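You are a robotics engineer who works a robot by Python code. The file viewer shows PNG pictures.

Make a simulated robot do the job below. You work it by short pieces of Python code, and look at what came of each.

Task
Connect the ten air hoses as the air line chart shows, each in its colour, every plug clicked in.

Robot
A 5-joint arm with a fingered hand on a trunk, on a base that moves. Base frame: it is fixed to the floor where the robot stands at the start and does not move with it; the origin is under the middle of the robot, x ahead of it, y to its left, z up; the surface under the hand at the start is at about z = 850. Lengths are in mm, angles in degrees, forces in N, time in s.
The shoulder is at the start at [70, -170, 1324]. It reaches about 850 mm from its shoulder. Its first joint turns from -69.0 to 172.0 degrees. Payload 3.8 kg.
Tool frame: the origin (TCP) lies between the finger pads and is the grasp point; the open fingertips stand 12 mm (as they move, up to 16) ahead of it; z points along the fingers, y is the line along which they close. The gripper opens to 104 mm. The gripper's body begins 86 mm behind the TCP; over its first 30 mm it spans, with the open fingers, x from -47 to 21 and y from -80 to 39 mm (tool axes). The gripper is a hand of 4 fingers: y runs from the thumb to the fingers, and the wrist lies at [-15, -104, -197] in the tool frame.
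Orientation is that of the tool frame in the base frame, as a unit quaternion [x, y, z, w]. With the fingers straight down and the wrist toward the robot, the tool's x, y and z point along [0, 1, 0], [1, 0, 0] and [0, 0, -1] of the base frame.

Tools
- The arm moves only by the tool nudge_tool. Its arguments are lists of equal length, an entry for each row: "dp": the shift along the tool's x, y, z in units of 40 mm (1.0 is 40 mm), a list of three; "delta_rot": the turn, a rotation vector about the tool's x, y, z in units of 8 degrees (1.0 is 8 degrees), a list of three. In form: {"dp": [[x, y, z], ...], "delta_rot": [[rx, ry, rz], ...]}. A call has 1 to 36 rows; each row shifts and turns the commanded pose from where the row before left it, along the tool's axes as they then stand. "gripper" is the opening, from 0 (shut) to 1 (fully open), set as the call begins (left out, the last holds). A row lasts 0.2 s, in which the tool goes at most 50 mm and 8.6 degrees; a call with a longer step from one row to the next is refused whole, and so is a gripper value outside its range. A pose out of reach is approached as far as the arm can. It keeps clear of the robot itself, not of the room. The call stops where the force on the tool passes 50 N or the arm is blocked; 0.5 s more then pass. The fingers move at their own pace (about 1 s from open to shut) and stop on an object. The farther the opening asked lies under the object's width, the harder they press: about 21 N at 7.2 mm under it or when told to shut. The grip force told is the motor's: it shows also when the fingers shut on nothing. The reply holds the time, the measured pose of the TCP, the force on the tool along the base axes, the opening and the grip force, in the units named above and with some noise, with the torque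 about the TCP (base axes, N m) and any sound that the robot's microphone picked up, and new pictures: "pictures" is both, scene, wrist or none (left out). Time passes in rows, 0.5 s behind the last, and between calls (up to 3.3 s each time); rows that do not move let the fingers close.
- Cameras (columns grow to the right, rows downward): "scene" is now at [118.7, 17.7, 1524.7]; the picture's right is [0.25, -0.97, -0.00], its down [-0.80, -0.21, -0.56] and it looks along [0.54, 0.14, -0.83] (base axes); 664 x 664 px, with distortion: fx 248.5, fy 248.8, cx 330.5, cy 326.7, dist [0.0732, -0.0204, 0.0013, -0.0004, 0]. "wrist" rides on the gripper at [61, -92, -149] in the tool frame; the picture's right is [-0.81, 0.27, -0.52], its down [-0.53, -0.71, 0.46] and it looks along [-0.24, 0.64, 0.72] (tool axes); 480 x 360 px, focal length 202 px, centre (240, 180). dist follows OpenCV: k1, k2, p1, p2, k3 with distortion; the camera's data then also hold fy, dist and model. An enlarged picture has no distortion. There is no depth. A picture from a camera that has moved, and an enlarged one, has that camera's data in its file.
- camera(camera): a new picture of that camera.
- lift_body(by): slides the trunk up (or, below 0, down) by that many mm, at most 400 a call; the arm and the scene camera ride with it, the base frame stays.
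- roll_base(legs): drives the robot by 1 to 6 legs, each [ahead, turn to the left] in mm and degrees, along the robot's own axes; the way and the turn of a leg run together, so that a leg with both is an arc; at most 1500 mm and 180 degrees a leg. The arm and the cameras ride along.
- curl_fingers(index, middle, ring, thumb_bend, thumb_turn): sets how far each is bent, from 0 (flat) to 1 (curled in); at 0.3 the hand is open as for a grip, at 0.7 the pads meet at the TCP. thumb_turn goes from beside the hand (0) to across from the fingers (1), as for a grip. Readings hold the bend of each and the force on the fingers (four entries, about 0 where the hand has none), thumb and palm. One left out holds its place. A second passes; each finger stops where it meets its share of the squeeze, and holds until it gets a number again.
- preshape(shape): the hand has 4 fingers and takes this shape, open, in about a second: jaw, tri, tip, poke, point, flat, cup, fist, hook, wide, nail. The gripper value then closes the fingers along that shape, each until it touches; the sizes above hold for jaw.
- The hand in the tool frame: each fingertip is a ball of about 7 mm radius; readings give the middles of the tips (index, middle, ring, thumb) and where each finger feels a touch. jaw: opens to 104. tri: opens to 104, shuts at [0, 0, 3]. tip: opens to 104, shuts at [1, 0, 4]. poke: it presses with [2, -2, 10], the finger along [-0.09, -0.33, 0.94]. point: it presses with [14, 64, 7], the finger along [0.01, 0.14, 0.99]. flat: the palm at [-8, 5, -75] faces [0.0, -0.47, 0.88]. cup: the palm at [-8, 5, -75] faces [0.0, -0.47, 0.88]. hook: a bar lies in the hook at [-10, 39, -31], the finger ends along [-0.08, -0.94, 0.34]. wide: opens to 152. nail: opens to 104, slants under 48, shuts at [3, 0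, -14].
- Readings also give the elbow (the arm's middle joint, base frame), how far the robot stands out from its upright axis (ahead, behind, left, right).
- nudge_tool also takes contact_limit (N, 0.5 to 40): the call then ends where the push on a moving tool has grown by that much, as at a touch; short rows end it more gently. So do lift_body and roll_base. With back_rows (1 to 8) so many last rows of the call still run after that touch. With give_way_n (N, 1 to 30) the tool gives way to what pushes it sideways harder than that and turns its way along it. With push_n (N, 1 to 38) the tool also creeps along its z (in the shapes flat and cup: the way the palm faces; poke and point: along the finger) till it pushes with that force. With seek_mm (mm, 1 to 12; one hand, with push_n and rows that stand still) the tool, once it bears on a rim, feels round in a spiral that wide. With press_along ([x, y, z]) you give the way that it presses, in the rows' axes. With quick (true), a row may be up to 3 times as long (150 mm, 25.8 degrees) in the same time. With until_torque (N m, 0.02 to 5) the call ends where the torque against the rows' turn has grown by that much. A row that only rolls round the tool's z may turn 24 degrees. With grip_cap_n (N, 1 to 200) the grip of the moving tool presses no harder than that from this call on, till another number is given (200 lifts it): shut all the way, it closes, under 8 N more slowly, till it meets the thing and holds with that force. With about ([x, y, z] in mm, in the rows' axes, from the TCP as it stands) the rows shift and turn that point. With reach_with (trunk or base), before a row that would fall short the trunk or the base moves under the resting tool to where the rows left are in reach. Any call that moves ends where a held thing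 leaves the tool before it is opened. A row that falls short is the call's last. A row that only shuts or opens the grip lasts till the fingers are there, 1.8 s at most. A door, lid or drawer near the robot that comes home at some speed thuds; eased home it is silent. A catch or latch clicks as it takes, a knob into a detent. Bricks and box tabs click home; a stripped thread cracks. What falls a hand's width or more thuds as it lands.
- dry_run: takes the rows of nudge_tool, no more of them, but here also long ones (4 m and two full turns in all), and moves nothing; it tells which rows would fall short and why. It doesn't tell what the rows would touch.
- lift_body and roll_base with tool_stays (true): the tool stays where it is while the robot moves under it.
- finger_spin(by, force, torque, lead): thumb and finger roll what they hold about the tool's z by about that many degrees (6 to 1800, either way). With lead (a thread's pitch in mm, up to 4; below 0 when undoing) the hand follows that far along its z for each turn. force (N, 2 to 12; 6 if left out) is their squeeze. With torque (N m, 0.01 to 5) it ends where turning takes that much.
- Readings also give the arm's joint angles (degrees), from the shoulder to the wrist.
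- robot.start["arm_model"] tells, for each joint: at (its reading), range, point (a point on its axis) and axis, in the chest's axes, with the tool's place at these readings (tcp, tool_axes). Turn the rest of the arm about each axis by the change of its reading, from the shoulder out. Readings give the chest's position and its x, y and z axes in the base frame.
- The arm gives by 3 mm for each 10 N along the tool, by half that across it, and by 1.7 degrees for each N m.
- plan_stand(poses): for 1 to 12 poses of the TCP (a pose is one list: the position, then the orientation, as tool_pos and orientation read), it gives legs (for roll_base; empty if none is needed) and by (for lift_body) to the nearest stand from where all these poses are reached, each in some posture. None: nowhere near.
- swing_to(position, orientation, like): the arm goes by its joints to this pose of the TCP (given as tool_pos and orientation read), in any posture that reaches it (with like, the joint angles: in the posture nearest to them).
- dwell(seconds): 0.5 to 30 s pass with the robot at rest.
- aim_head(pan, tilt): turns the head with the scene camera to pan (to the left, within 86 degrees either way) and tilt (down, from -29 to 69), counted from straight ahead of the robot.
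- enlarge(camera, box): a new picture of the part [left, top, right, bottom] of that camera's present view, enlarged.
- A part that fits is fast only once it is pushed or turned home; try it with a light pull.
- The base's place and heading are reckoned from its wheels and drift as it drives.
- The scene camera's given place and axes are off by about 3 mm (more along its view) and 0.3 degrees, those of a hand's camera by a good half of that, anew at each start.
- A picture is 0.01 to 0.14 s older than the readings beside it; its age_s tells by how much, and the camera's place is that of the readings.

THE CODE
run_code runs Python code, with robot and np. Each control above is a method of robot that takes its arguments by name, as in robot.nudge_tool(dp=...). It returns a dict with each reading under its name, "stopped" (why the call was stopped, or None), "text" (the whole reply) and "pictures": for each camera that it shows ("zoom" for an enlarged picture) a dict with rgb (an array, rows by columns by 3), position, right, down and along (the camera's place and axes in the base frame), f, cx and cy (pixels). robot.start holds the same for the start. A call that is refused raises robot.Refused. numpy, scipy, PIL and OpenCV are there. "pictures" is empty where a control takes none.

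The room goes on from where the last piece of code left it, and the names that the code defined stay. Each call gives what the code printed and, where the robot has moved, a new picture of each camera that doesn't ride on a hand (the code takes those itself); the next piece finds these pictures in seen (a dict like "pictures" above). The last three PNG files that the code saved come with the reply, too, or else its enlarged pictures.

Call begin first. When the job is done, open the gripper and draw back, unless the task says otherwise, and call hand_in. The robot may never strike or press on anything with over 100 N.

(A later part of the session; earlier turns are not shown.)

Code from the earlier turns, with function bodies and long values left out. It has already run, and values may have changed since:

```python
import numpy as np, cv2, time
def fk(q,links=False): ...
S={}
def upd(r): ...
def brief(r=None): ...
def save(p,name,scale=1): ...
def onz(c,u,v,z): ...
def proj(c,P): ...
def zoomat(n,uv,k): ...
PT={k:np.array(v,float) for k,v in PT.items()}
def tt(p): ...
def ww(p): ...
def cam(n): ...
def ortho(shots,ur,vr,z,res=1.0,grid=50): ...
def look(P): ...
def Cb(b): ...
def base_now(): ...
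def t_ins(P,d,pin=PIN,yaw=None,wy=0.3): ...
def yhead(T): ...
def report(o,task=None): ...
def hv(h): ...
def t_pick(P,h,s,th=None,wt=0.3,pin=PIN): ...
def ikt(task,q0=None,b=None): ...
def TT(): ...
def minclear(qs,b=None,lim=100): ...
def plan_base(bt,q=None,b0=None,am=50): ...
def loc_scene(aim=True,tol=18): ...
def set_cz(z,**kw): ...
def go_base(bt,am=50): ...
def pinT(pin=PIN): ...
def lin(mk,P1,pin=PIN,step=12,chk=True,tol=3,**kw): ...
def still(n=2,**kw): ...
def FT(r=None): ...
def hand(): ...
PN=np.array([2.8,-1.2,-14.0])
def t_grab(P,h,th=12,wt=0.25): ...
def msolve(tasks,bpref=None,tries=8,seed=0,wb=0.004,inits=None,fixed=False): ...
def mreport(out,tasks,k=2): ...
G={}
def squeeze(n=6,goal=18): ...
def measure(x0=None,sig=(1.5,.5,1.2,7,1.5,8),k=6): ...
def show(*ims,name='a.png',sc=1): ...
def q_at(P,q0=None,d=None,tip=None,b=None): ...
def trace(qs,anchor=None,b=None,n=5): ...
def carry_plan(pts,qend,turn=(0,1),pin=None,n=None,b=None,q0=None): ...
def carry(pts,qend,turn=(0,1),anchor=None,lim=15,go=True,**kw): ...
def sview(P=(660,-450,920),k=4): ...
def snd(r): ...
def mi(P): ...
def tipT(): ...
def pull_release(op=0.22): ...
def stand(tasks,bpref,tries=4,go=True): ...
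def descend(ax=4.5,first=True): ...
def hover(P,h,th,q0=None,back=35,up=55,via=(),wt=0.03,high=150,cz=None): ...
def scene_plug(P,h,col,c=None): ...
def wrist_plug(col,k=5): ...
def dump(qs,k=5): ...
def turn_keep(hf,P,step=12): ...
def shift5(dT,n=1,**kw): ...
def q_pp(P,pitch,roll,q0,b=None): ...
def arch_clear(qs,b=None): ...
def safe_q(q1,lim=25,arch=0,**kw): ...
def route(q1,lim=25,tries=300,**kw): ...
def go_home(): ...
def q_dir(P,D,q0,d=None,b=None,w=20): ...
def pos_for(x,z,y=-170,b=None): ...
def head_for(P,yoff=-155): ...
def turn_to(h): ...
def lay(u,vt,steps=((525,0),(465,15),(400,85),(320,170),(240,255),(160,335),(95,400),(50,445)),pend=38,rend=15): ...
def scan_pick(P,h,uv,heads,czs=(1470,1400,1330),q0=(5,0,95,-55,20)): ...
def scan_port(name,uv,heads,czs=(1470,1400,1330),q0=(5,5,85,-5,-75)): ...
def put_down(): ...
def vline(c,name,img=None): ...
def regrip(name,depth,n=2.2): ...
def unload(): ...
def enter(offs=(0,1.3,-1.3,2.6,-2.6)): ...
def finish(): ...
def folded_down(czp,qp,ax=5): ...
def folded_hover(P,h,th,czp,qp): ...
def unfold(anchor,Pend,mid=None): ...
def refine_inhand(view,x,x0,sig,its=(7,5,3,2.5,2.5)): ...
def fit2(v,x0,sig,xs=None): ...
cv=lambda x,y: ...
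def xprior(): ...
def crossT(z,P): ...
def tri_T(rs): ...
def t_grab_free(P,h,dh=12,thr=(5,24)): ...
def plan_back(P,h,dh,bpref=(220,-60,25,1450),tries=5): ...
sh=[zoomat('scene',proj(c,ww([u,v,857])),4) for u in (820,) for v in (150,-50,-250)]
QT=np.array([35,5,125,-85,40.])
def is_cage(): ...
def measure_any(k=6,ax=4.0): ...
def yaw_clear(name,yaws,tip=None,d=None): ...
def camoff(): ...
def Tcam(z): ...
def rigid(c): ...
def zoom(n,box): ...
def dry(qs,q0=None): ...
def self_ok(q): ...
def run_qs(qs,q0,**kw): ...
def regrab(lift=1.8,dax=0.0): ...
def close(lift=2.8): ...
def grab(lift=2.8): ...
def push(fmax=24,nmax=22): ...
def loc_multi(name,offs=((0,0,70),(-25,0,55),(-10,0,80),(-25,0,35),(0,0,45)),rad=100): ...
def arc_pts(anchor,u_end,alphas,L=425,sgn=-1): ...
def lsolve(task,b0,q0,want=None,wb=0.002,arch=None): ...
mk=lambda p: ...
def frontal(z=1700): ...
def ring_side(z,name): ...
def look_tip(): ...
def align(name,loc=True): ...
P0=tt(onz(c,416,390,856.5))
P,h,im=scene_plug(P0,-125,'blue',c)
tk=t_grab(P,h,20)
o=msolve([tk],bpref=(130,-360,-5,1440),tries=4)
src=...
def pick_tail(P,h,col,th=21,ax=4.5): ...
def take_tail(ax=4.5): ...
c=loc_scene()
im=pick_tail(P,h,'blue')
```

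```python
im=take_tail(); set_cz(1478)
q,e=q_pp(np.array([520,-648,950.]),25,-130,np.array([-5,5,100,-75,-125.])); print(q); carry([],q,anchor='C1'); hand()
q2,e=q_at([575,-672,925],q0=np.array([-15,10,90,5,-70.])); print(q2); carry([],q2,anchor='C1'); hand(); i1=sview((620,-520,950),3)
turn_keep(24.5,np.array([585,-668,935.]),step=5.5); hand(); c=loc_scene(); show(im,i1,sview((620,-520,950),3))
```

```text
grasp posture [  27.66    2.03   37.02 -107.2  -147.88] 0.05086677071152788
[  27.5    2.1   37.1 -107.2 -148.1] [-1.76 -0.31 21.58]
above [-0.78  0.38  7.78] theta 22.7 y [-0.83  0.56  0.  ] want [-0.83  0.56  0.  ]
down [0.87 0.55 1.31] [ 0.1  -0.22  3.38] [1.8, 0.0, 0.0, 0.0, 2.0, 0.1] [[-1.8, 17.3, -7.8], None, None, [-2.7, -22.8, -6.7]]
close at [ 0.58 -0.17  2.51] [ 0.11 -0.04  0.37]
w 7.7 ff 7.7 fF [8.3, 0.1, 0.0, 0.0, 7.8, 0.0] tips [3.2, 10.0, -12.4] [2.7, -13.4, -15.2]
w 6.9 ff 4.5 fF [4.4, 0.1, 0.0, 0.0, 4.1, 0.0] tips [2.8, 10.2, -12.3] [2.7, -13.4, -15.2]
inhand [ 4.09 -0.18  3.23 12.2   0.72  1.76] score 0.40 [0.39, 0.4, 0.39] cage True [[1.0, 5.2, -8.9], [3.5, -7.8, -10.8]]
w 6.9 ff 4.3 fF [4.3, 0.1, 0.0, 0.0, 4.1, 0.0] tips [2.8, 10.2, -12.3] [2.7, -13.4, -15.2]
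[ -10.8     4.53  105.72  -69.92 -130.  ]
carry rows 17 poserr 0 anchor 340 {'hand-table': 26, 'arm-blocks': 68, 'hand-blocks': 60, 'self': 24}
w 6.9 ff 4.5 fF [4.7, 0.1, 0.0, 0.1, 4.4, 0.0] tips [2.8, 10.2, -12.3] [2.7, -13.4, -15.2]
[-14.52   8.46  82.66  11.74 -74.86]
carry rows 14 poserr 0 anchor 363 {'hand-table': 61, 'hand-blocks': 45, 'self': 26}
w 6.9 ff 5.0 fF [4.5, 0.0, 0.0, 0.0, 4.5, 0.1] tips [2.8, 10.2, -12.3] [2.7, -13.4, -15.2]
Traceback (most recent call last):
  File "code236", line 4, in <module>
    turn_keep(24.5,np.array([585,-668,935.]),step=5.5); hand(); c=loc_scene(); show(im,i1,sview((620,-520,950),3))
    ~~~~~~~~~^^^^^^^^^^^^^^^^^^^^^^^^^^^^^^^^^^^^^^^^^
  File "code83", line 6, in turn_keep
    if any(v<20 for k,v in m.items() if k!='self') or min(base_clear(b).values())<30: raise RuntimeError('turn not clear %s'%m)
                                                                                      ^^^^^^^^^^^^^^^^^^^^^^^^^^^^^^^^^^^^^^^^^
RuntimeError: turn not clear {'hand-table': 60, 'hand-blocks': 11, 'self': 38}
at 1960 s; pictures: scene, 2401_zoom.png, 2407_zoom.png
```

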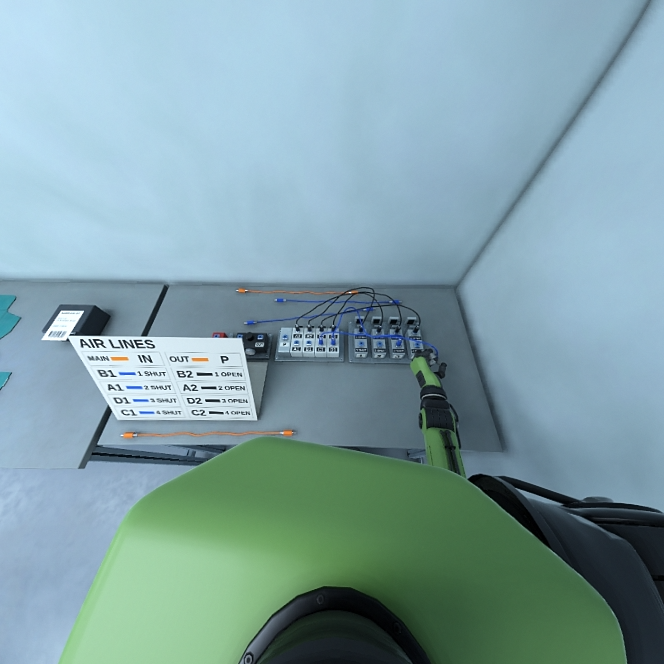

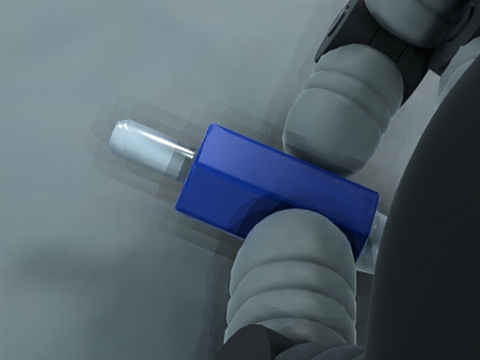

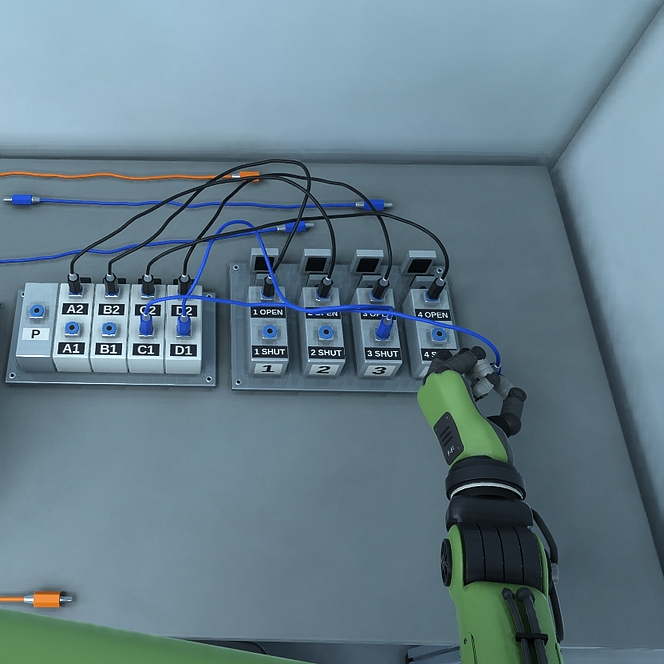

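```python
Pk=np.array([562,-660,940.]); lin(mi,Pk,pin=G['tip'])
turn_keep(8,Pk,step=4); Pk=np.array([585,-660,950.]); lin(mi,Pk,pin=G['tip']); turn_keep(16,Pk,step=4); print(minclear([S['q']]))
for P_ in (PT['4S']+[-15,0,70],PT['4S']+[0,0,45],PT['4S']-[0,0,14]):
  for hd in (20,24):
    bb=base_now(); bb[2]=hd; q,e=q_at(P_,b=bb); report((e,bb,q))
show(sview((620,-520,950),3),sc=1.5)
```

```text
[ 144.11 -354.72   -3.96 1477.29] [ 581.78 -628.99  940.17] [-21.   13.8  89.4  11.6 -70. ] yh 51
[ 143.76 -355.55    0.05 1477.29] [ 582.28 -630.3   939.46] [-24.1  19.7  88.9  15.4 -64.9] yh 57
[ 145.91 -354.84    3.97 1477.99] [ 580.94 -630.65  939.29] [-27.1  25.5  87.1  21.5 -60.2] yh 64
[ 145.66 -355.17    8.13 1476.49] [ 583.88 -628.79  941.03] [-30.3  31.2  84.   29.3 -56.1] yh 73
[ 144.47 -356.18   12.2  1477.99] [ 605.49 -629.49  948.96] [-31.   36.9  81.9  32.8 -51.7] yh 80
[ 145.67 -355.39   16.02 1476.99] [ 605.13 -629.65  950.04] [-33.6  40.9  76.9  42.  -49.5] yh 87
{'hand-table': 87, 'hand-blocks': 67, 'arm-wall': 61, 'hand-wall': 98}
cost 0.0 b [ 146. -355.   20. 1477.] q [-34.  48.  77.  45. -45.] yh 96 err 0.0 {'arm-wall': 44} {}
cost 0.0 b [ 146. -355.   24. 1477.] q [-36.  50.  70.  55. -44.] yh 103 err 0.0 {'arm-wall': 36} {}
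cost 0.0 b [ 146. -355.   20. 1477.] q [-29.  42.  74.  41. -47.] yh 89 err 0.0 {} {}
cost 0.0 b [ 146. -355.   24. 1477.] q [-31.  45.  67.  50. -45.] yh 96 err 0.0 {'arm-wall': 56} {}
cost 0.0 b [ 146. -355.   20. 1477.] q [-21.  32.  61.  42. -53.] yh 79 err 0.0 {'hand-blocks': 3} {}
cost 0.0 b [ 146. -355.   24. 1477.] q [-23.  35.  56.  49. -51.] yh 85 err 0.0 {'hand-blocks': 8} {}
at 1976 s; pictures: scene, a.png
```

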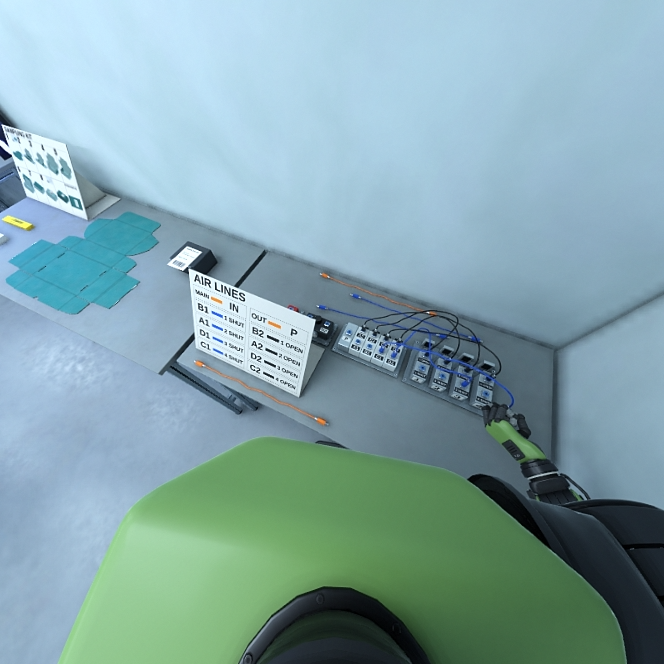

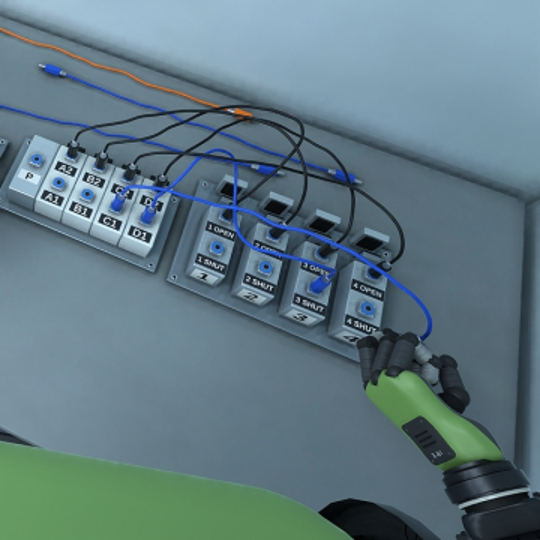

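```python
Pk=np.array([600,-655,948.]); turn_keep(24,Pk,step=4); print(minclear([S['q']])); c=loc_scene()
_lm=loc_multi
loc_multi=lambda name:_lm(name,offs=((0,0,62),(-18,0,48),(0,0,52),(-20,0,35),(0,0,40)))
im=align('4S'); loc_multi=_lm; show(im,sview((620,-520,950),3),sc=1.4)
```

```text
[ 143.85 -356.35   19.99 1476.59] [ 604.24 -626.75  951.17] [-33.4  42.7  71.1  48.1 -48. ] yh 92
[ 144.79 -355.67   24.   1477.99] [ 619.88 -623.9   947.88] [-34.9  44.4  64.8  57.2 -47.6] yh 99
{'hand-table': 85, 'hand-blocks': 59, 'arm-wall': 35, 'hand-wall': 74}
frame: n 8 shift [ 0.09 -0.24 -0.03 -0.02] rms 0.05
inhand [ 5.91 -0.29  4.23 10.15  0.93 -1.04] score 0.55 [0.52, 0.52, 0.55] cage True [[2.1, 4.6, -8.7], [2.5, -7.5, -9.3]]
inhand [ 5.58 -0.33  4.21 10.33  0.75 -1.28] score 0.48 [0.46, 0.43, 0.48] cage True [[1.0, 4.0, -8.8], [3.5, -7.7, -9.8]]
frame: n 2 shift [-1.13 -0.3  -0.34 -0.01] rms 0.11
final clear {'hand-table': 29, 'hand-blocks': 8} yh 86
side -1.3 depth 0.6 z 7.9 ring True sc 0.47 [ 5.74 -0.25  4.09 10.37  0.84 -1.7 ] [ 0.  0. -1.]
at 1992 s; pictures: scene, a.png
```

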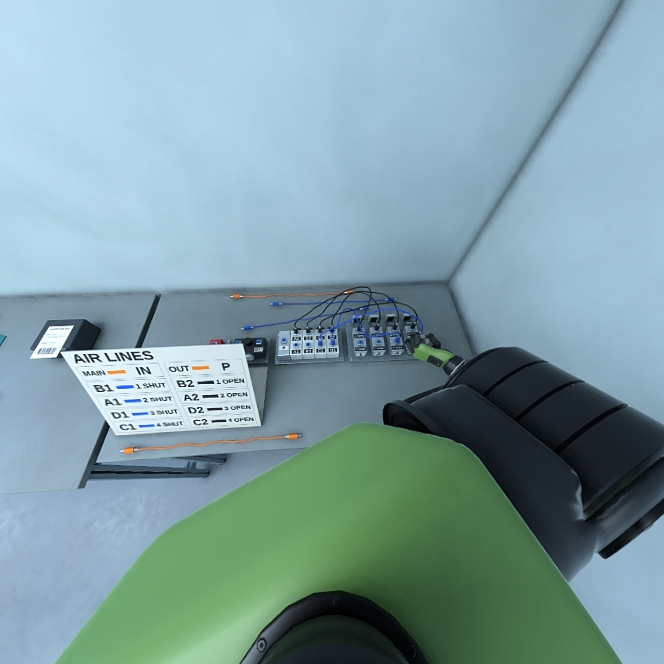

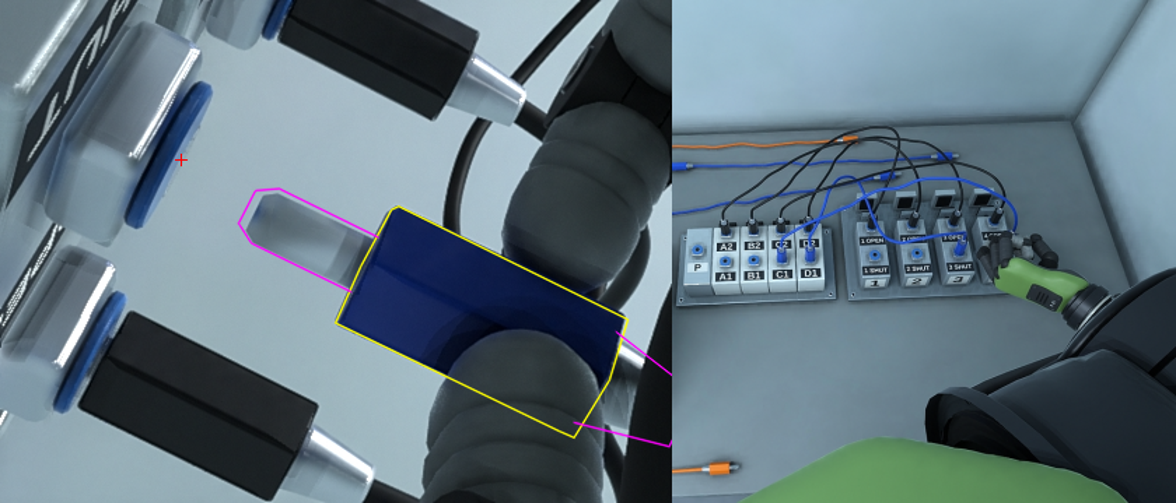

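```python
i2,i3=finish(); print(minclear([S['q']])); show(G['img'],i2,i3,sview((640,-480,950),3.5))
```

```text
side -1.3 depth 0.6 z 7.9 ring True sc 0.47 n 4.1 th 10 tilt 0.1
  side 0.6 depth -1.5 z 1.9 ring True sc 0.49 n 4.1 th 10 tilt 0.3
  side 0.4 depth 0.2 z 2.0 ring True sc 0.49 n 4.1 th 10 tilt 0.2
probe 0 depth -6.1 [-0.07 -0.09 -0.05]
['heard: snap']
-5.9:3(-0,-0) -8.9:4(-1,-0) -9.3:7(-1,-0) -11.9:9(-0,-1) -12.6:12(-0,-1) -14.0:8(-1,0) -15.8:9(-0,-1) grip 5.5 20.9 [[1.3, 4.0, -8.4], None, None, [0.4, -8.2, -9.5]]
pull [-0.47 -1.65 -5.52] rose 0.8 []
away [-0.34  0.47 -0.3 ]
{'hand-table': 81, 'hand-blocks': 56, 'arm-wall': 48, 'hand-wall': 88}
at 2014 s; pictures: scene, a.png
```

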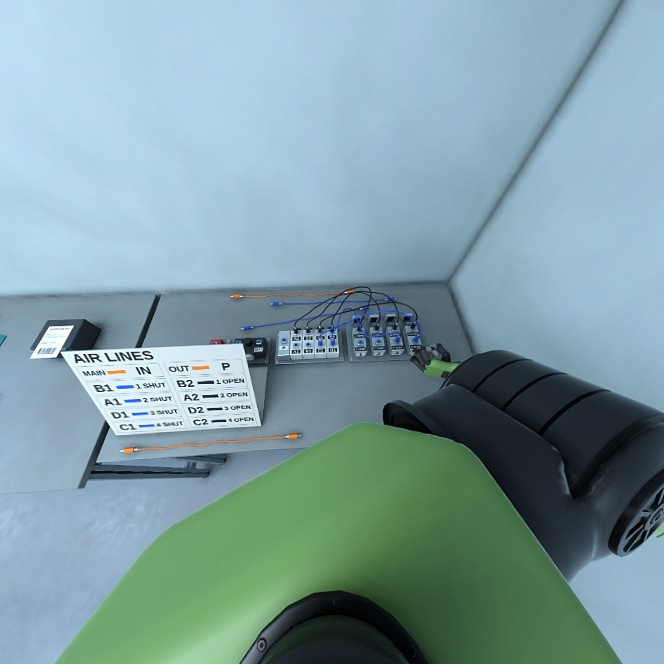

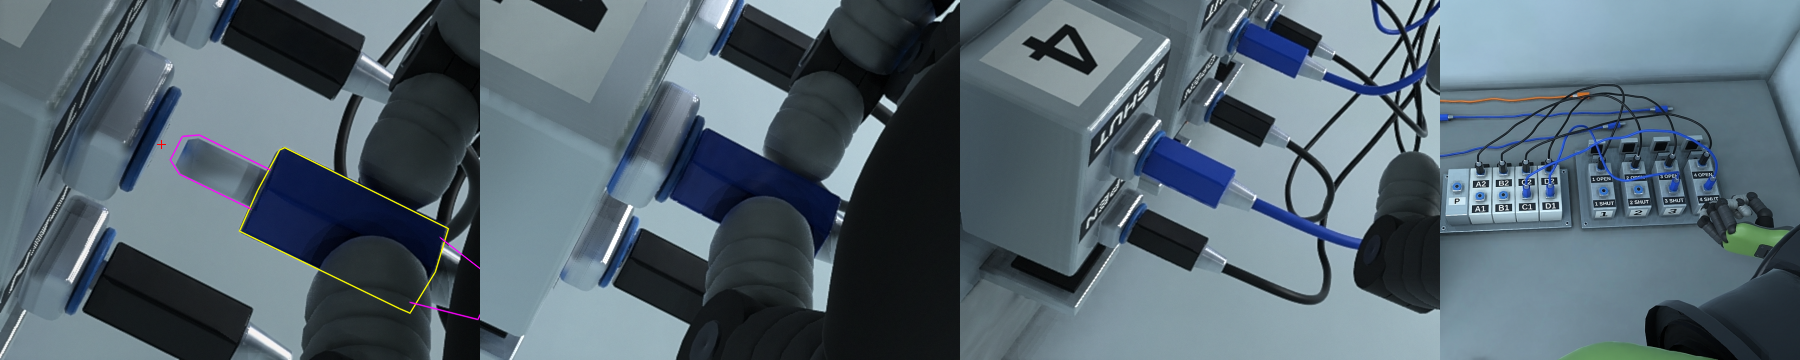

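```python
ARCH=[([684,-650,900],[860,-222,1000]),([684,-650,900],[860,-262,1060]),([684,-650,900],[860,-310,1135]),([622,-650,900],[700,-305,1000]),([630,-645,900],[720,-340,1070])]
lin(mi,[565,-590,985],pin=G['tip']); lin(mi,[560,-500,1080],pin=G['tip']); go_home(); route(QT)
c=look(ww([800,-150,857])); sh=[zoomat('scene',proj(c,ww([820,v,857])),4) for v in (50,-150,-350,-550)]
save(ortho(sh,(620,960),(-680,120),857,0.7),'b.png')
for b0,q0 in (((100,-200,30,1300),(40,10,45,-50,30)),((165,-370,72,1220),(35,28,55,-55,70)),((200,-200,35,1400),(25,10,50,-45,35))):
    lsolve(t_grab_free((855,-138),90,5,thr=(7,24)),b0,q0,arch=15)
```

```text
Traceback (most recent call last):
  File "code240", line 2, in <module>
    lin(mi,[565,-590,985],pin=G['tip']); lin(mi,[560,-500,1080],pin=G['tip']); go_home(); route(QT)
                                         ~~~^^^^^^^^^^^^^^^^^^^^^^^^^^^^^^^^^
RuntimeError: not clear {'hand-blocks': 98, 'arm-wall': 5}
at 2015 s; pictures: scene
```

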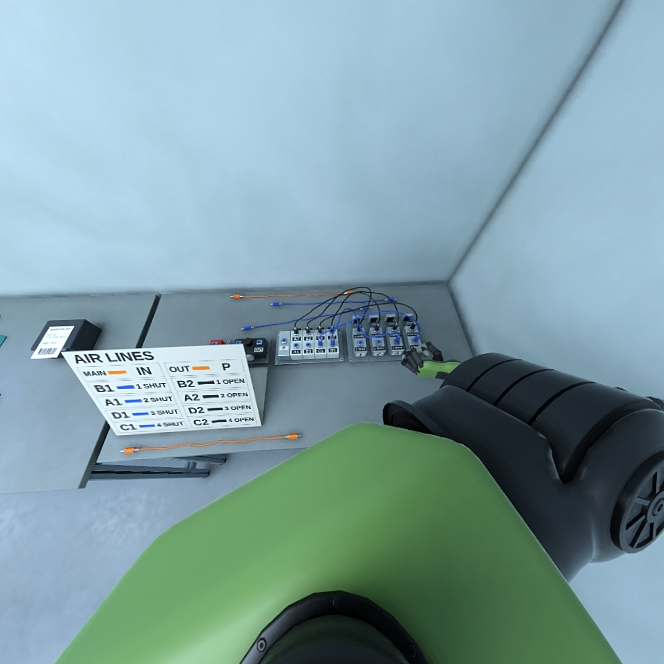

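```python
print(S['q'],minclear([S['q']])); go_home(); route(QT)
c=look(ww([800,-150,857])); sh=[zoomat('scene',proj(c,ww([820,v,857])),4) for v in (50,-150,-350,-550)]
save(ortho(sh,(620,960),(-680,120),857,0.7),'b.png')
for b0,q0 in (((100,-200,30,1300),(40,10,45,-50,30)),((165,-370,72,1220),(35,28,55,-55,70)),((200,-200,35,1400),(25,10,50,-45,35))):
    lsolve(t_grab_free((855,-138),90,5,thr=(7,24)),b0,q0,arch=15)
```

```text
[-44.7  47.9  82.4  53.  -52.1] {'hand-blocks': 91, 'arm-wall': 38}
theta 7 arch 15 cost 0.3 b [  91. -163.   28. 1341.] q [ 42.  14.  37. -44.  29.] yh -5 err 0.3 {'hand-table': 0, 'arm-chart': 45} {}
theta 7 arch 15 cost 0.4 b [  62. -281.   47. 1335.] q [ 45.  25.  27. -41.  42.] yh -5 err 0.3 {'hand-table': 0} {}
theta 7 arch 15 cost 0.4 b [ 174. -119.   24. 1407.] q [ 24.  12.  55. -43.  30.] yh -5 err 0.3 {'hand-table': 0, 'arm-chart': 46} {}
at 2025 s; pictures: scene, b.png
```

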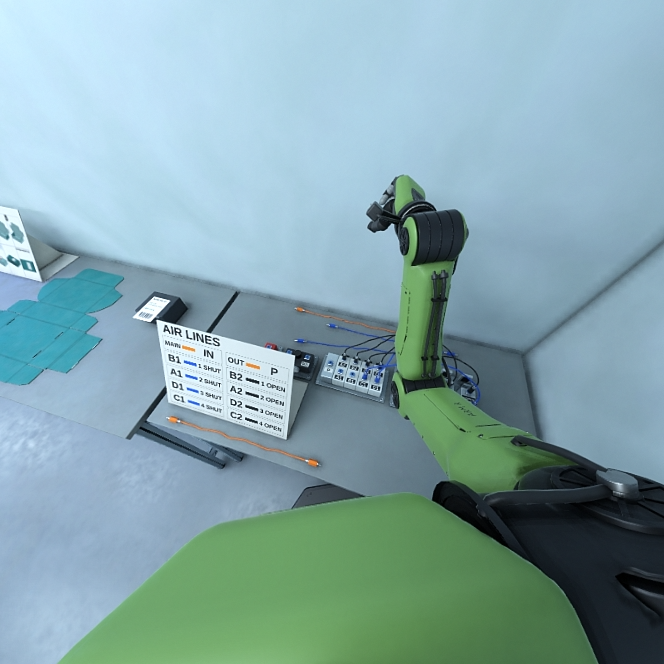

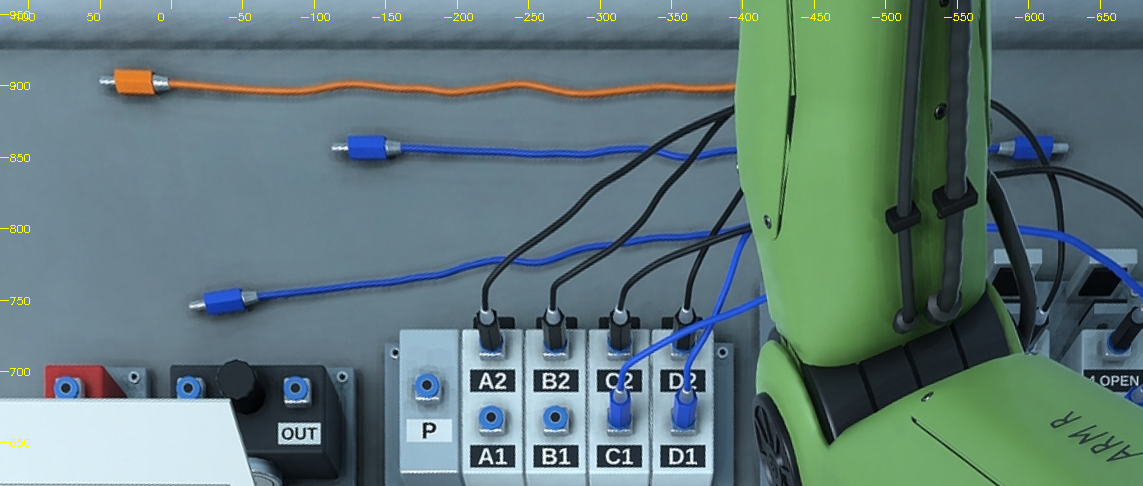

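```python
tk=t_grab_free((856,-137),90,2,thr=(8,24))
b,qp=lsolve(tk,(160,-200,35,1400),(28,15,50,-45,35),want={'arm-chart':70},arch=8)
for cz in (b[3],1478):
  for dz,bk in ((4,5),(28,5),(55,20),(120,10)):
    bb=b.copy(); bb[3]=cz; q,e=ikt(t_pick(np.array([856,-137-bk,856.5+dz+cz-b[3]]),90,1,8,wt=0.03,pin=PN),qp,bb); print(round(cz),dz,q.round(0),'%.1f'%e,minclear([q],bb,lim=70),round(arch_clear([q],bb)))
print(plan_base(b[:3]))
```

```text
theta 8 arch 8 cost 0.3 b [ 150. -191.   31. 1392.] q [ 29.  13.  50. -43.  33.] yh -2 err 0.2 {'hand-table': 0} {}
1392 4 [ 29.  14.  51. -44.  30.] 0.1 {'hand-table': 2, 'arm-blocks': 61, 'hand-blocks': 60, 'hand-wall': 37} 6
1392 28 [ 28.  14.  58. -50.  30.] 0.1 {'hand-table': 26, 'hand-blocks': 65, 'hand-wall': 37} 9
1392 55 [ 26.  16.  65. -57.  29.] 0.1 {'hand-table': 53, 'hand-wall': 37} 11
1392 120 [ 28.  16.  76. -70.  28.] 0.2 {'hand-wall': 37} 36
1478 4 [ 29.  14.  51. -44.  30.] 0.1 {'hand-wall': 37} 28
1478 28 [ 28.  14.  58. -50.  30.] 0.1 {'hand-wall': 37} 40
1478 55 [ 26.  16.  65. -57.  29.] 0.1 {'hand-wall': 37} 29
1478 120 [ 28.  16.  76. -70.  28.] 0.2 {'hand-wall': 37} 78
[[0, np.float64(0.6013464629562009)], [np.float64(-105.7663392248229), 0], [0, np.float64(39.901767906836085)], [np.float64(231.86904200153398), 0], [0, np.float64(-33.8851849277475)]]
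at 2025 s; pictures: none, as the robot has not moved
```

```python
czp=b[3]; go_base(b[:3]); c=loc_scene(); P,h,im=scene_plug((856,-137),90,'blue',look(ww([850,-137,857])))
G.update(P=np.array([P[0],P[1],856.5]),h=h,th=8); mk=lambda p:t_pick(p,h,1,8,wt=0.03,pin=PN)
bb=base_now(); bb[3]=czp; qh,e=ikt(mk(G['P']-hv(h)*15+[-8,0,110]),qp,bb); route(qh,lim=22,gripper=0.22)
set_cz(czp,contact_limit=5); print(S['r']['stopped']); lin(mk,G['P']-hv(h)*25+[-3,0,55],pin=PN,contact_limit=4); print(S['r']['stopped']); still(2)
im2=wrist_plug('blue'); show(im,im2,cam('wrist'))
```

```text
legs [[0.0, 1.0], [-106.0, 0.0], [0.0, 40.0], [232.0, 0.0], [0.0, -34.0]]
base [ 149.05 -189.17   30.4  1477.47]
no rings seen
scene plug [ 852.17 -136.    856.5 ] 88.9 0.2
  not trusted
None
None
wrist plug [ 857.57 -137.97  856.5 ] 90.4 0.59 moved [ 1.57 -0.97  0.  ]
at 2047 s; pictures: scene, a.png
```

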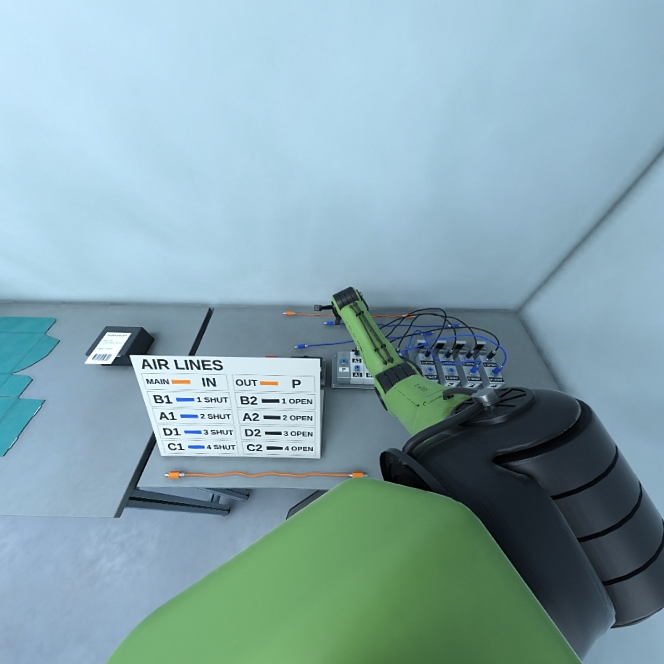

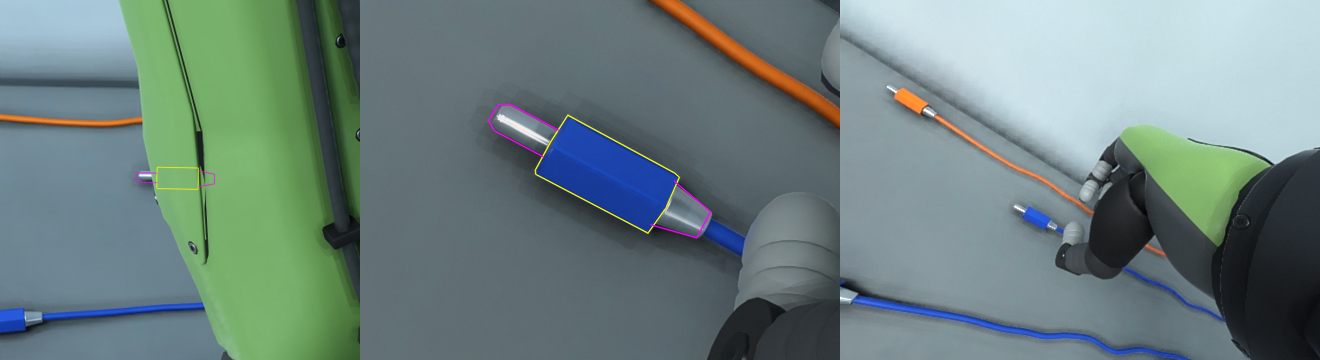

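```python
src='''
def descend2(ax=4.5,dz=3.8):
    P,h=G['P'],G['h']; Pg=P-hv(h)*ax; G['Pg']=Pg
    mk=lambda p:t_pick(p,h,1,G['th'],wt=0.03,pin=PN); G['mk']=mk
    for z,st in ((26,10),(11,5),(dz,2.5)):
        lin(mk,Pg+[0,0,z],pin=PN,step=st,tol=4,contact_limit=4,chk=z>5)
        if S['r']['stopped']: brief(); raise RuntimeError('early touch')
    still(3); print('at',pinT(PN)-Pg,FT(),'theta %.1f'%np.degrees(np.arctan2(TT()[:3,2]@hv(h),-TT()[2,2])),S['r'].get('touch'))
'''
open('lib45.py','w').write(src); exec(src)
descend2(); im=grab(0.01); still(6,gripper=0.0,grip_cap_n=9); hand(); show(im,cam('wrist'))
```

```text
at [0.56 0.14 4.58] [-0.16  0.09  0.21] theta 5.7 None
close at [0.66 0.1  4.58] [-0.06 -0.22 -0.13]
w 7.6 ff 7.8 fF [8.2, 0.0, 0.0, 0.1, 7.7, 0.0] tips [3.3, 9.8, -13.7] [3.0, -13.3, -15.3]
w 6.7 ff 9.9 fF [8.6, 0.0, 0.0, 0.0, 8.7, 0.0] tips [2.7, 9.0, -14.7] [3.0, -13.3, -15.3]
inhand [ 3.3  -0.1   2.64  7.36  1.31  0.47] score 0.50 [0.5, 0.5, 0.47] cage True [[1.3, 4.2, -9.5], [1.8, -7.9, -10.1]]
w 6.7 ff 8.9 fF [8.7, 0.0, 0.1, 0.0, 8.8, 0.0] tips [2.7, 9.0, -14.7] [3.0, -13.3, -15.3]
at 2060 s; pictures: scene, a.png
```

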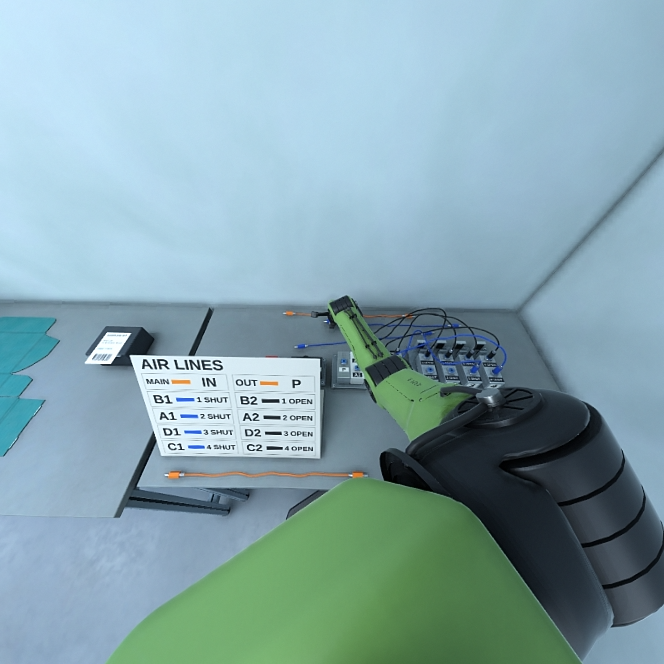

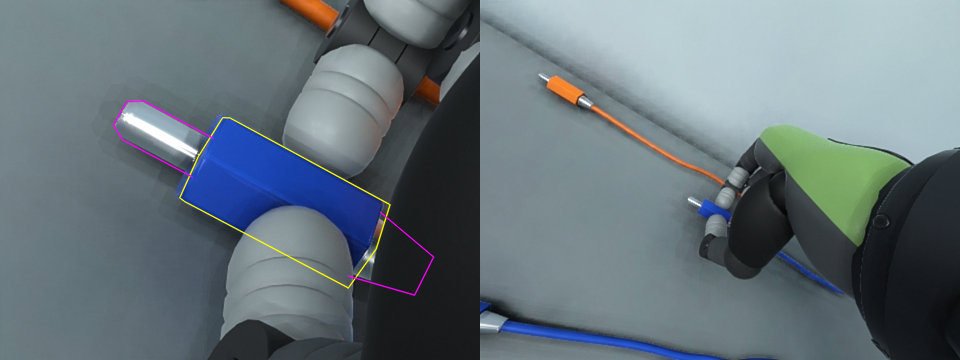

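```python
set_cz(1478); lin(G['mk'],[850,-115,1040],pin=PN); hand()
qmid,e,d=q_dir(np.array([848,-95,1380.]),[0.1,0.45,0.88],np.array([25,20,95,-45,90.]),w=5,d=G['d']); print(qmid,e,d)
qtop,e,d=q_dir(np.array([830,-90,1690.]),[0,0,1],np.array([65,15,85,-60,100.]),w=5,d=G['d']); print(qtop,e,d)
qs,q0,em=carry_plan([],qmid); print(arch_clear(qs))
carry([],qmid); hand(); i1=cam('wrist'); carry([],qtop); hand(); upd(robot.dwell(seconds=1.5))
c=look(ww([800,-100,1200])); show(i1,measure_any(ax=3.5))
```

```text
w 6.2 ff 9.2 fF [8.6, 0.0, 0.0, 0.0, 8.3, 0.0] tips [4.2, 8.9, -13.6] [2.4, -14.6, -14.9]
[ 26.27  21.19 114.46 -60.45  88.77] 0.0 [0.1  0.45 0.89]
[ 65.44  15.03 110.42 -79.9   99.63] 0.0 [0. 0. 1.]
89.85388078342132
carry rows 19 poserr 0 anchor 0 {'arm-chart': 95, 'hand-wall': 44, 'self': 79}
w 6.2 ff 9.0 fF [8.5, 0.1, 0.0, 0.0, 8.2, 0.0] tips [4.2, 8.9, -13.6] [2.4, -14.6, -14.9]
carry rows 18 poserr 0 anchor 0 {'hand-wall': 65}
w 6.2 ff 8.7 fF [9.2, 0.1, 0.0, 0.0, 9.3, 0.0] tips [3.6, 9.0, -13.2] [2.4, -14.6, -14.9]
inhand [ 3.7  -0.21  3.41  9.56  1.15  0.35] score 0.51 [0.51, 0.51, 0.51] cage True [[1.2, 3.4, -8.5], [4.9, -8.6, -9.8]]
at 2075 s; pictures: scene, a.png
```

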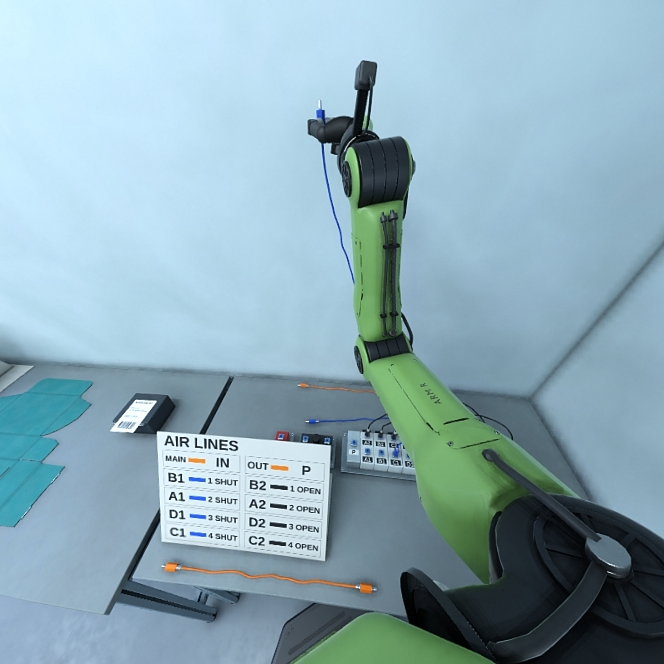

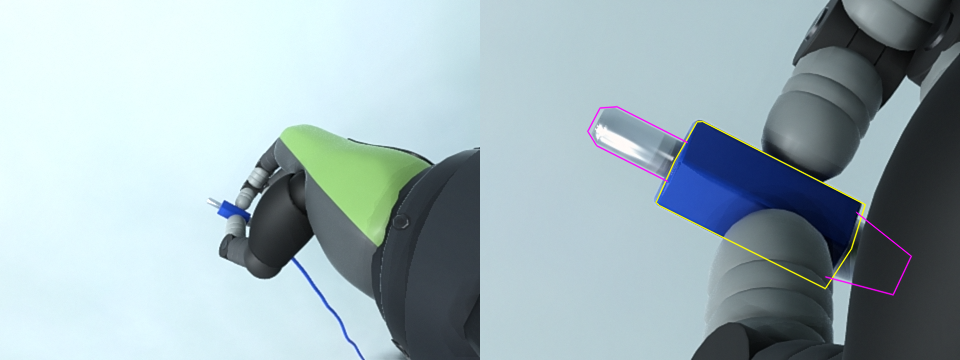

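```python
frontal(); go_base(np.array([-65,-305,-26.])); loc_scene(); print(base_now(),pinT(PN)); hand()
src='''
def lay_start(u,vt):
    q=np.array([5,20,122,-35,100.]); qs_=[]
    for X,H,a in ((0,620,0),(0,492,0),(50,468,8)):
        q,e,d=q_dir(np.array([u,vt+X,850.+H]),[0,np.sin(np.radians(a)),np.cos(np.radians(a))],q,d=G['d'],w=8); qs_.append(q); print(X,H,q,e,d,minclear([q]))
        if e>3 or q[1]<-7: raise RuntimeError('lay start')
    carry([],qs_[0]); carry([],qs_[1]); upd(robot.dwell(seconds=2)); G['lay']=(u,vt,qs_[2])
'''
open('lib46.py','w').write(src); exec(src)
lay_start(405,-725); c=look(ww([410,-700,1000])); show(sview((405,-725,900),5))
bb=base_now()
for hd in (14,18):
    q,e=ikt(t_ins(PT['B1']-[0,0,14],G['d'],pin=G['tip']),np.array([15,0,60,5,-80.]),np.r_[bb[:2],hd,1400]); report((e,np.r_[bb[:2],hd,1400],q))
```

```text
[ 67.72   1.85 120.53 -92.25  92.  ] 0 zmin 1690 upmin 0.99 {'hand-wall': 86}
w 6.0 ff 8.8 fF [9.0, 0.1, 0.0, 0.0, 8.8, 0.0] tips [3.6, 9.0, -13.2] [2.4, -14.6, -14.9]
legs [[0.0, -2.0], [-244.0, 0.0], [0.0, -54.0]]
base [ -67.6  -305.44  -25.84 1476.27]
frame: n 9 shift [-0.48  2.67  0.02  0.27] rms 0.05
[ -67.26 -305.03  -26.07 1476.24] [ 395.53 -702.8  1699.41]
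w 6.0 ff 9.1 fF [8.4, 0.0, 0.0, 0.0, 8.3, 0.1] tips [3.6, 9.0, -13.2] [2.4, -14.6, -14.9]
0 620 [ 25.83   5.86 125.84 -53.43 100.19] 0.0 [ 0. -0.  1.] {'hand-wall': 83, 'self': 44}
0 492 [ 10.2    6.11 115.95 -27.84 100.95] 0.0 [-0. -0.  1.] {'hand-wall': 82, 'self': 47}
50 468 [  4.57  -4.26 115.76 -18.33  83.3 ] 0.0 [-0.    0.14  0.99] {'self': 9}
carry rows 13 poserr 0 anchor 0 {'hand-wall': 83, 'self': 44}
carry rows 8 poserr 0 anchor 0 {'hand-wall': 81, 'self': 41}
cost 0.0 b [ -66. -307.   14. 1400.] q [ 24.  -5.  46.  12. -90.] yh 70 err 0.0 {'hand-blocks': 6, 'self': -7} {}
cost 0.0 b [ -66. -307.   18. 1400.] q [ 21.  -1.  51.  10. -86.] yh 71 err 0.0 {'hand-blocks': 5, 'self': 9} {}
at 2096 s; pictures: scene, a.png
```

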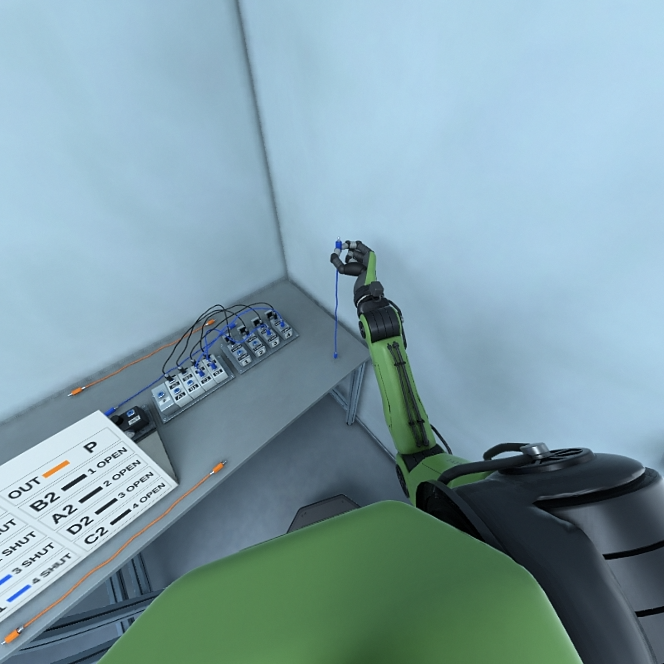

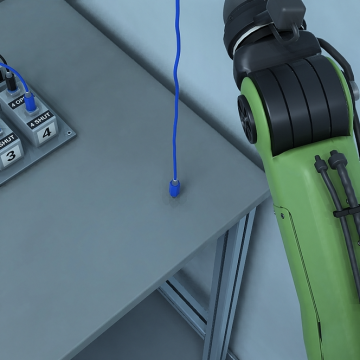

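```python
src='''
def lay_on(n=8):
    u,vt,q=G['lay']; carry([],q)
    lay(u,vt,steps=((455,95),(438,140),(415,185),(380,235),(335,285),(275,335),(205,385),(130,425),(70,448))[:n]); hand()
'''
open('lib47.py','w').write(src); exec(src)
lay_on(); c=look(ww([450,-550,900])); i1=sview((430,-560,880),3.5)
turn_to(15.5); q,e=q_pp(np.array([470,-305,965.]),35,10,S['q']); carry([],q); set_cz(1415); print(pinT(PN))
q2,e=q_at([585,-288,960],q0=np.array([5,0,85,-10,-85.])); print(q2,e); carry([[520,-300,950]],q2,turn=(0.1,0.95)); hand()
c=loc_scene(); im2=align('B1'); print(S['q']); show(i1,im2,sview((520,-480,900),3),sc=1.3)
```

```text
carry rows 5 poserr 0 anchor 0 {'hand-wall': 91, 'self': 9}
carry rows 5 poserr 0 anchor 0 {'self': 18}
carry rows 5 poserr 0 anchor 0 {'self': 50}
carry rows 5 poserr 0 anchor 0 {'self': 48}
carry rows 5 poserr 0 anchor 0 {'self': 37}
carry rows 5 poserr 0 anchor 0 {'self': 29}
carry rows 5 poserr 0 anchor 0 {'self': 16}
carry rows 5 poserr 0 anchor 0 {'self': 8}
carry rows 5 poserr 0 anchor 0 {'self': 9}
w 5.9 ff 9.4 fF [8.3, 0.1, 0.0, 0.1, 7.9, 0.0] tips [3.7, 9.0, -13.6] [2.3, -13.0, -15.2]
carry rows 5 poserr 0 anchor 0 {'self': 23}
[ 471.25 -304.08  905.6 ]
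[  7.71  -4.64  78.98  -5.06 -89.79] 2.3155964634269333e-07
carry rows 30 poserr 0 anchor 0 {'hand-table': 50, 'hand-blocks': 63, 'self': 5}
w 6.3 ff 8.8 fF [8.6, 0.0, 0.0, 0.0, 7.8, 0.0] tips [4.9, 9.1, -13.6] [4.2, -12.8, -15.4]
frame: n 5 shift [0.05 0.41 0.02 0.03] rms 0.03
inhand [ 4.24 -0.34  3.79  7.89  1.71  2.03] score 0.57 [0.57, 0.57, 0.57] cage True [[4.4, 4.6, -8.8], [2.6, -8.6, -11.0]]
inhand [ 3.75 -0.26  3.71  3.44  1.88  3.36] score 0.49 [0.48, 0.49, 0.49] cage True [[3.8, 3.6, -8.6], [3.5, -7.0, -10.6]]
Traceback (most recent call last):
  File "code247", line 10, in <module>
    c=loc_scene(); im2=align('B1'); print(S['q']); show(i1,im2,sview((520,-480,900),3),sc=1.3)
                       ~~~~~^^^^^^
RuntimeError: plug has pivoted
at 2137 s; pictures: scene, a.png
```

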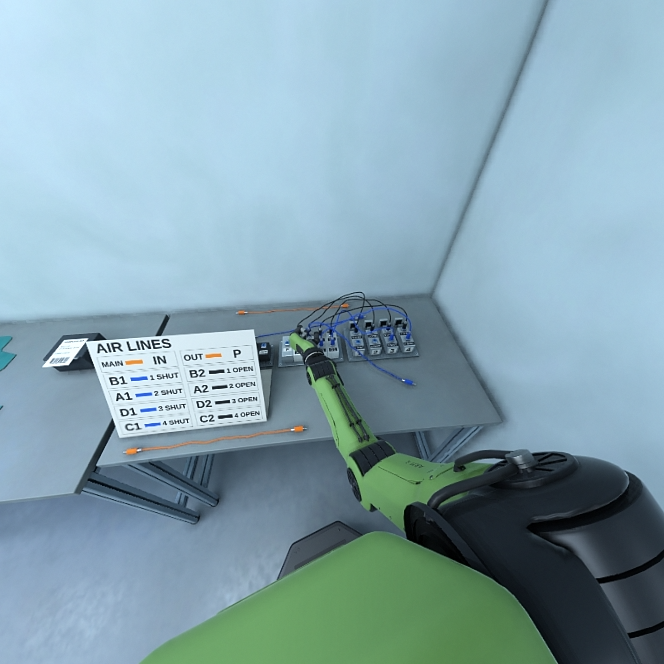

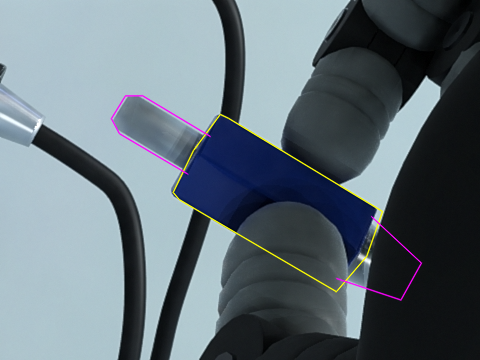

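```python
still(3); hand(); print(FT(),tipT()); im=measure_any(ax=3.8)
show(im,sview((620,-340,960),6),cam('wrist'),sc=1.4)
qf=q_at(PT['B1']-[0,0,14])[0]; print('final clear',minclear([qf],lim=60),'yh %.0f'%yhead(Cb(base_now())@fk(qf)))
```

```text
w 6.2 ff 9.1 fF [8.4, 0.0, 0.0, 0.0, 7.9, 0.0] tips [4.3, 9.7, -13.7] [4.2, -12.8, -15.4]
[-0.28 -0.13  0.03] [ 637.94 -271.72  955.23]
inhand [ 3.75 -0.26  3.73  3.35  1.84  3.24] score 0.48 [0.48, 0.48, 0.48] cage True [[4.1, 4.6, -8.4], [3.2, -7.7, -10.8]]
final clear {'arm-table': 59, 'hand-table': 11, 'hand-blocks': 4, 'self': 8} yh 70
at 2138 s; pictures: scene, a.png
```

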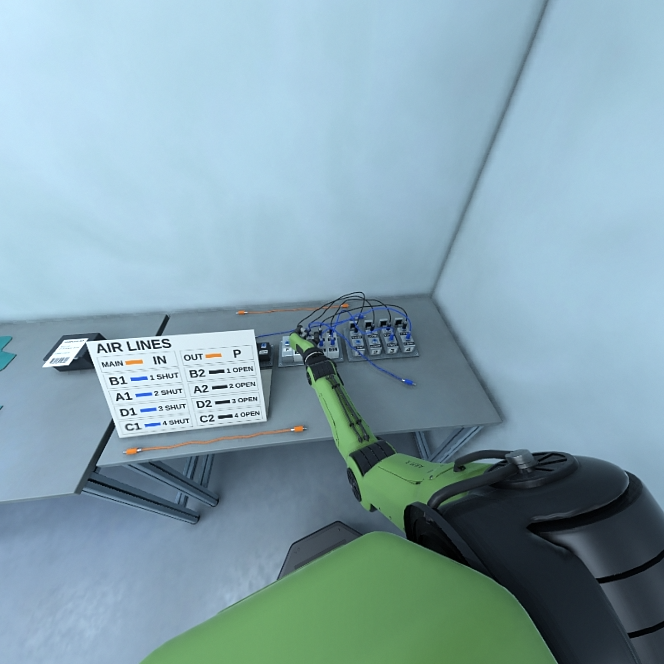

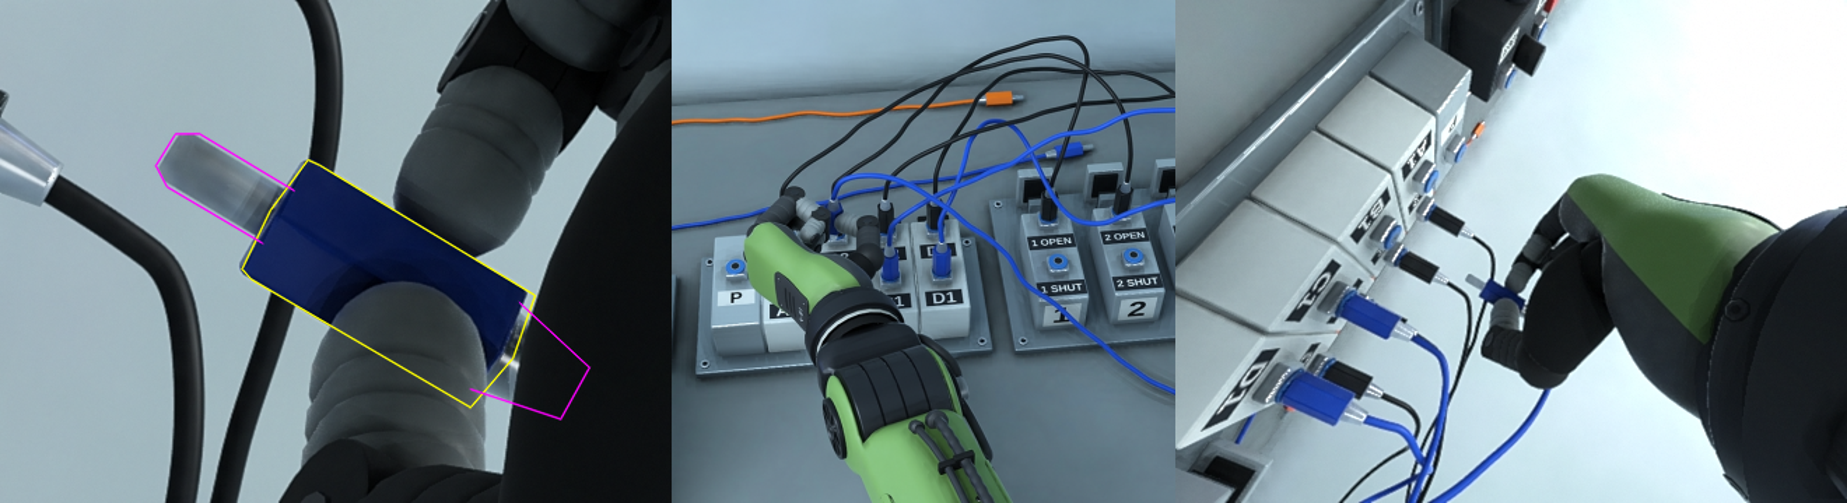

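```python
ims=[]
for cap in (13,17):
    still(5,gripper=0.0,grip_cap_n=cap); hand(); ims.append(measure_any(ax=3.8))
    if G['x'][3]>8: break
still(2,gripper=0.0,grip_cap_n=11); hand(); show(*ims)
```

```text
w 5.3 ff 13.3 fF [11.8, 0.1, 0.0, 0.0, 11.7, 0.1] tips [3.7, 9.2, -13.3] [4.2, -12.8, -15.4]
inhand [ 3.81 -0.22  3.54  3.3   1.88  3.48] score 0.48 [0.48, 0.48, 0.48] cage True [[3.6, 5.6, -8.0], [3.7, -8.1, -10.3]]
w 5.4 ff 17.1 fF [14.8, 0.0, 0.0, 0.0, 14.6, 0.0] tips [3.7, 9.2, -13.3] [4.2, -12.8, -15.4]
inhand [ 3.79 -0.26  3.53  2.82  1.86  3.73] score 0.48 [0.48, 0.48, 0.48] cage True [[3.5, 5.0, -7.9], [2.8, -7.9, -10.1]]
w 5.4 ff 11.0 fF [12.3, 0.1, 0.0, 0.1, 12.2, 0.0] tips [3.7, 9.2, -13.3] [3.1, -13.5, -13.7]
at 2141 s; pictures: scene, a.png
```

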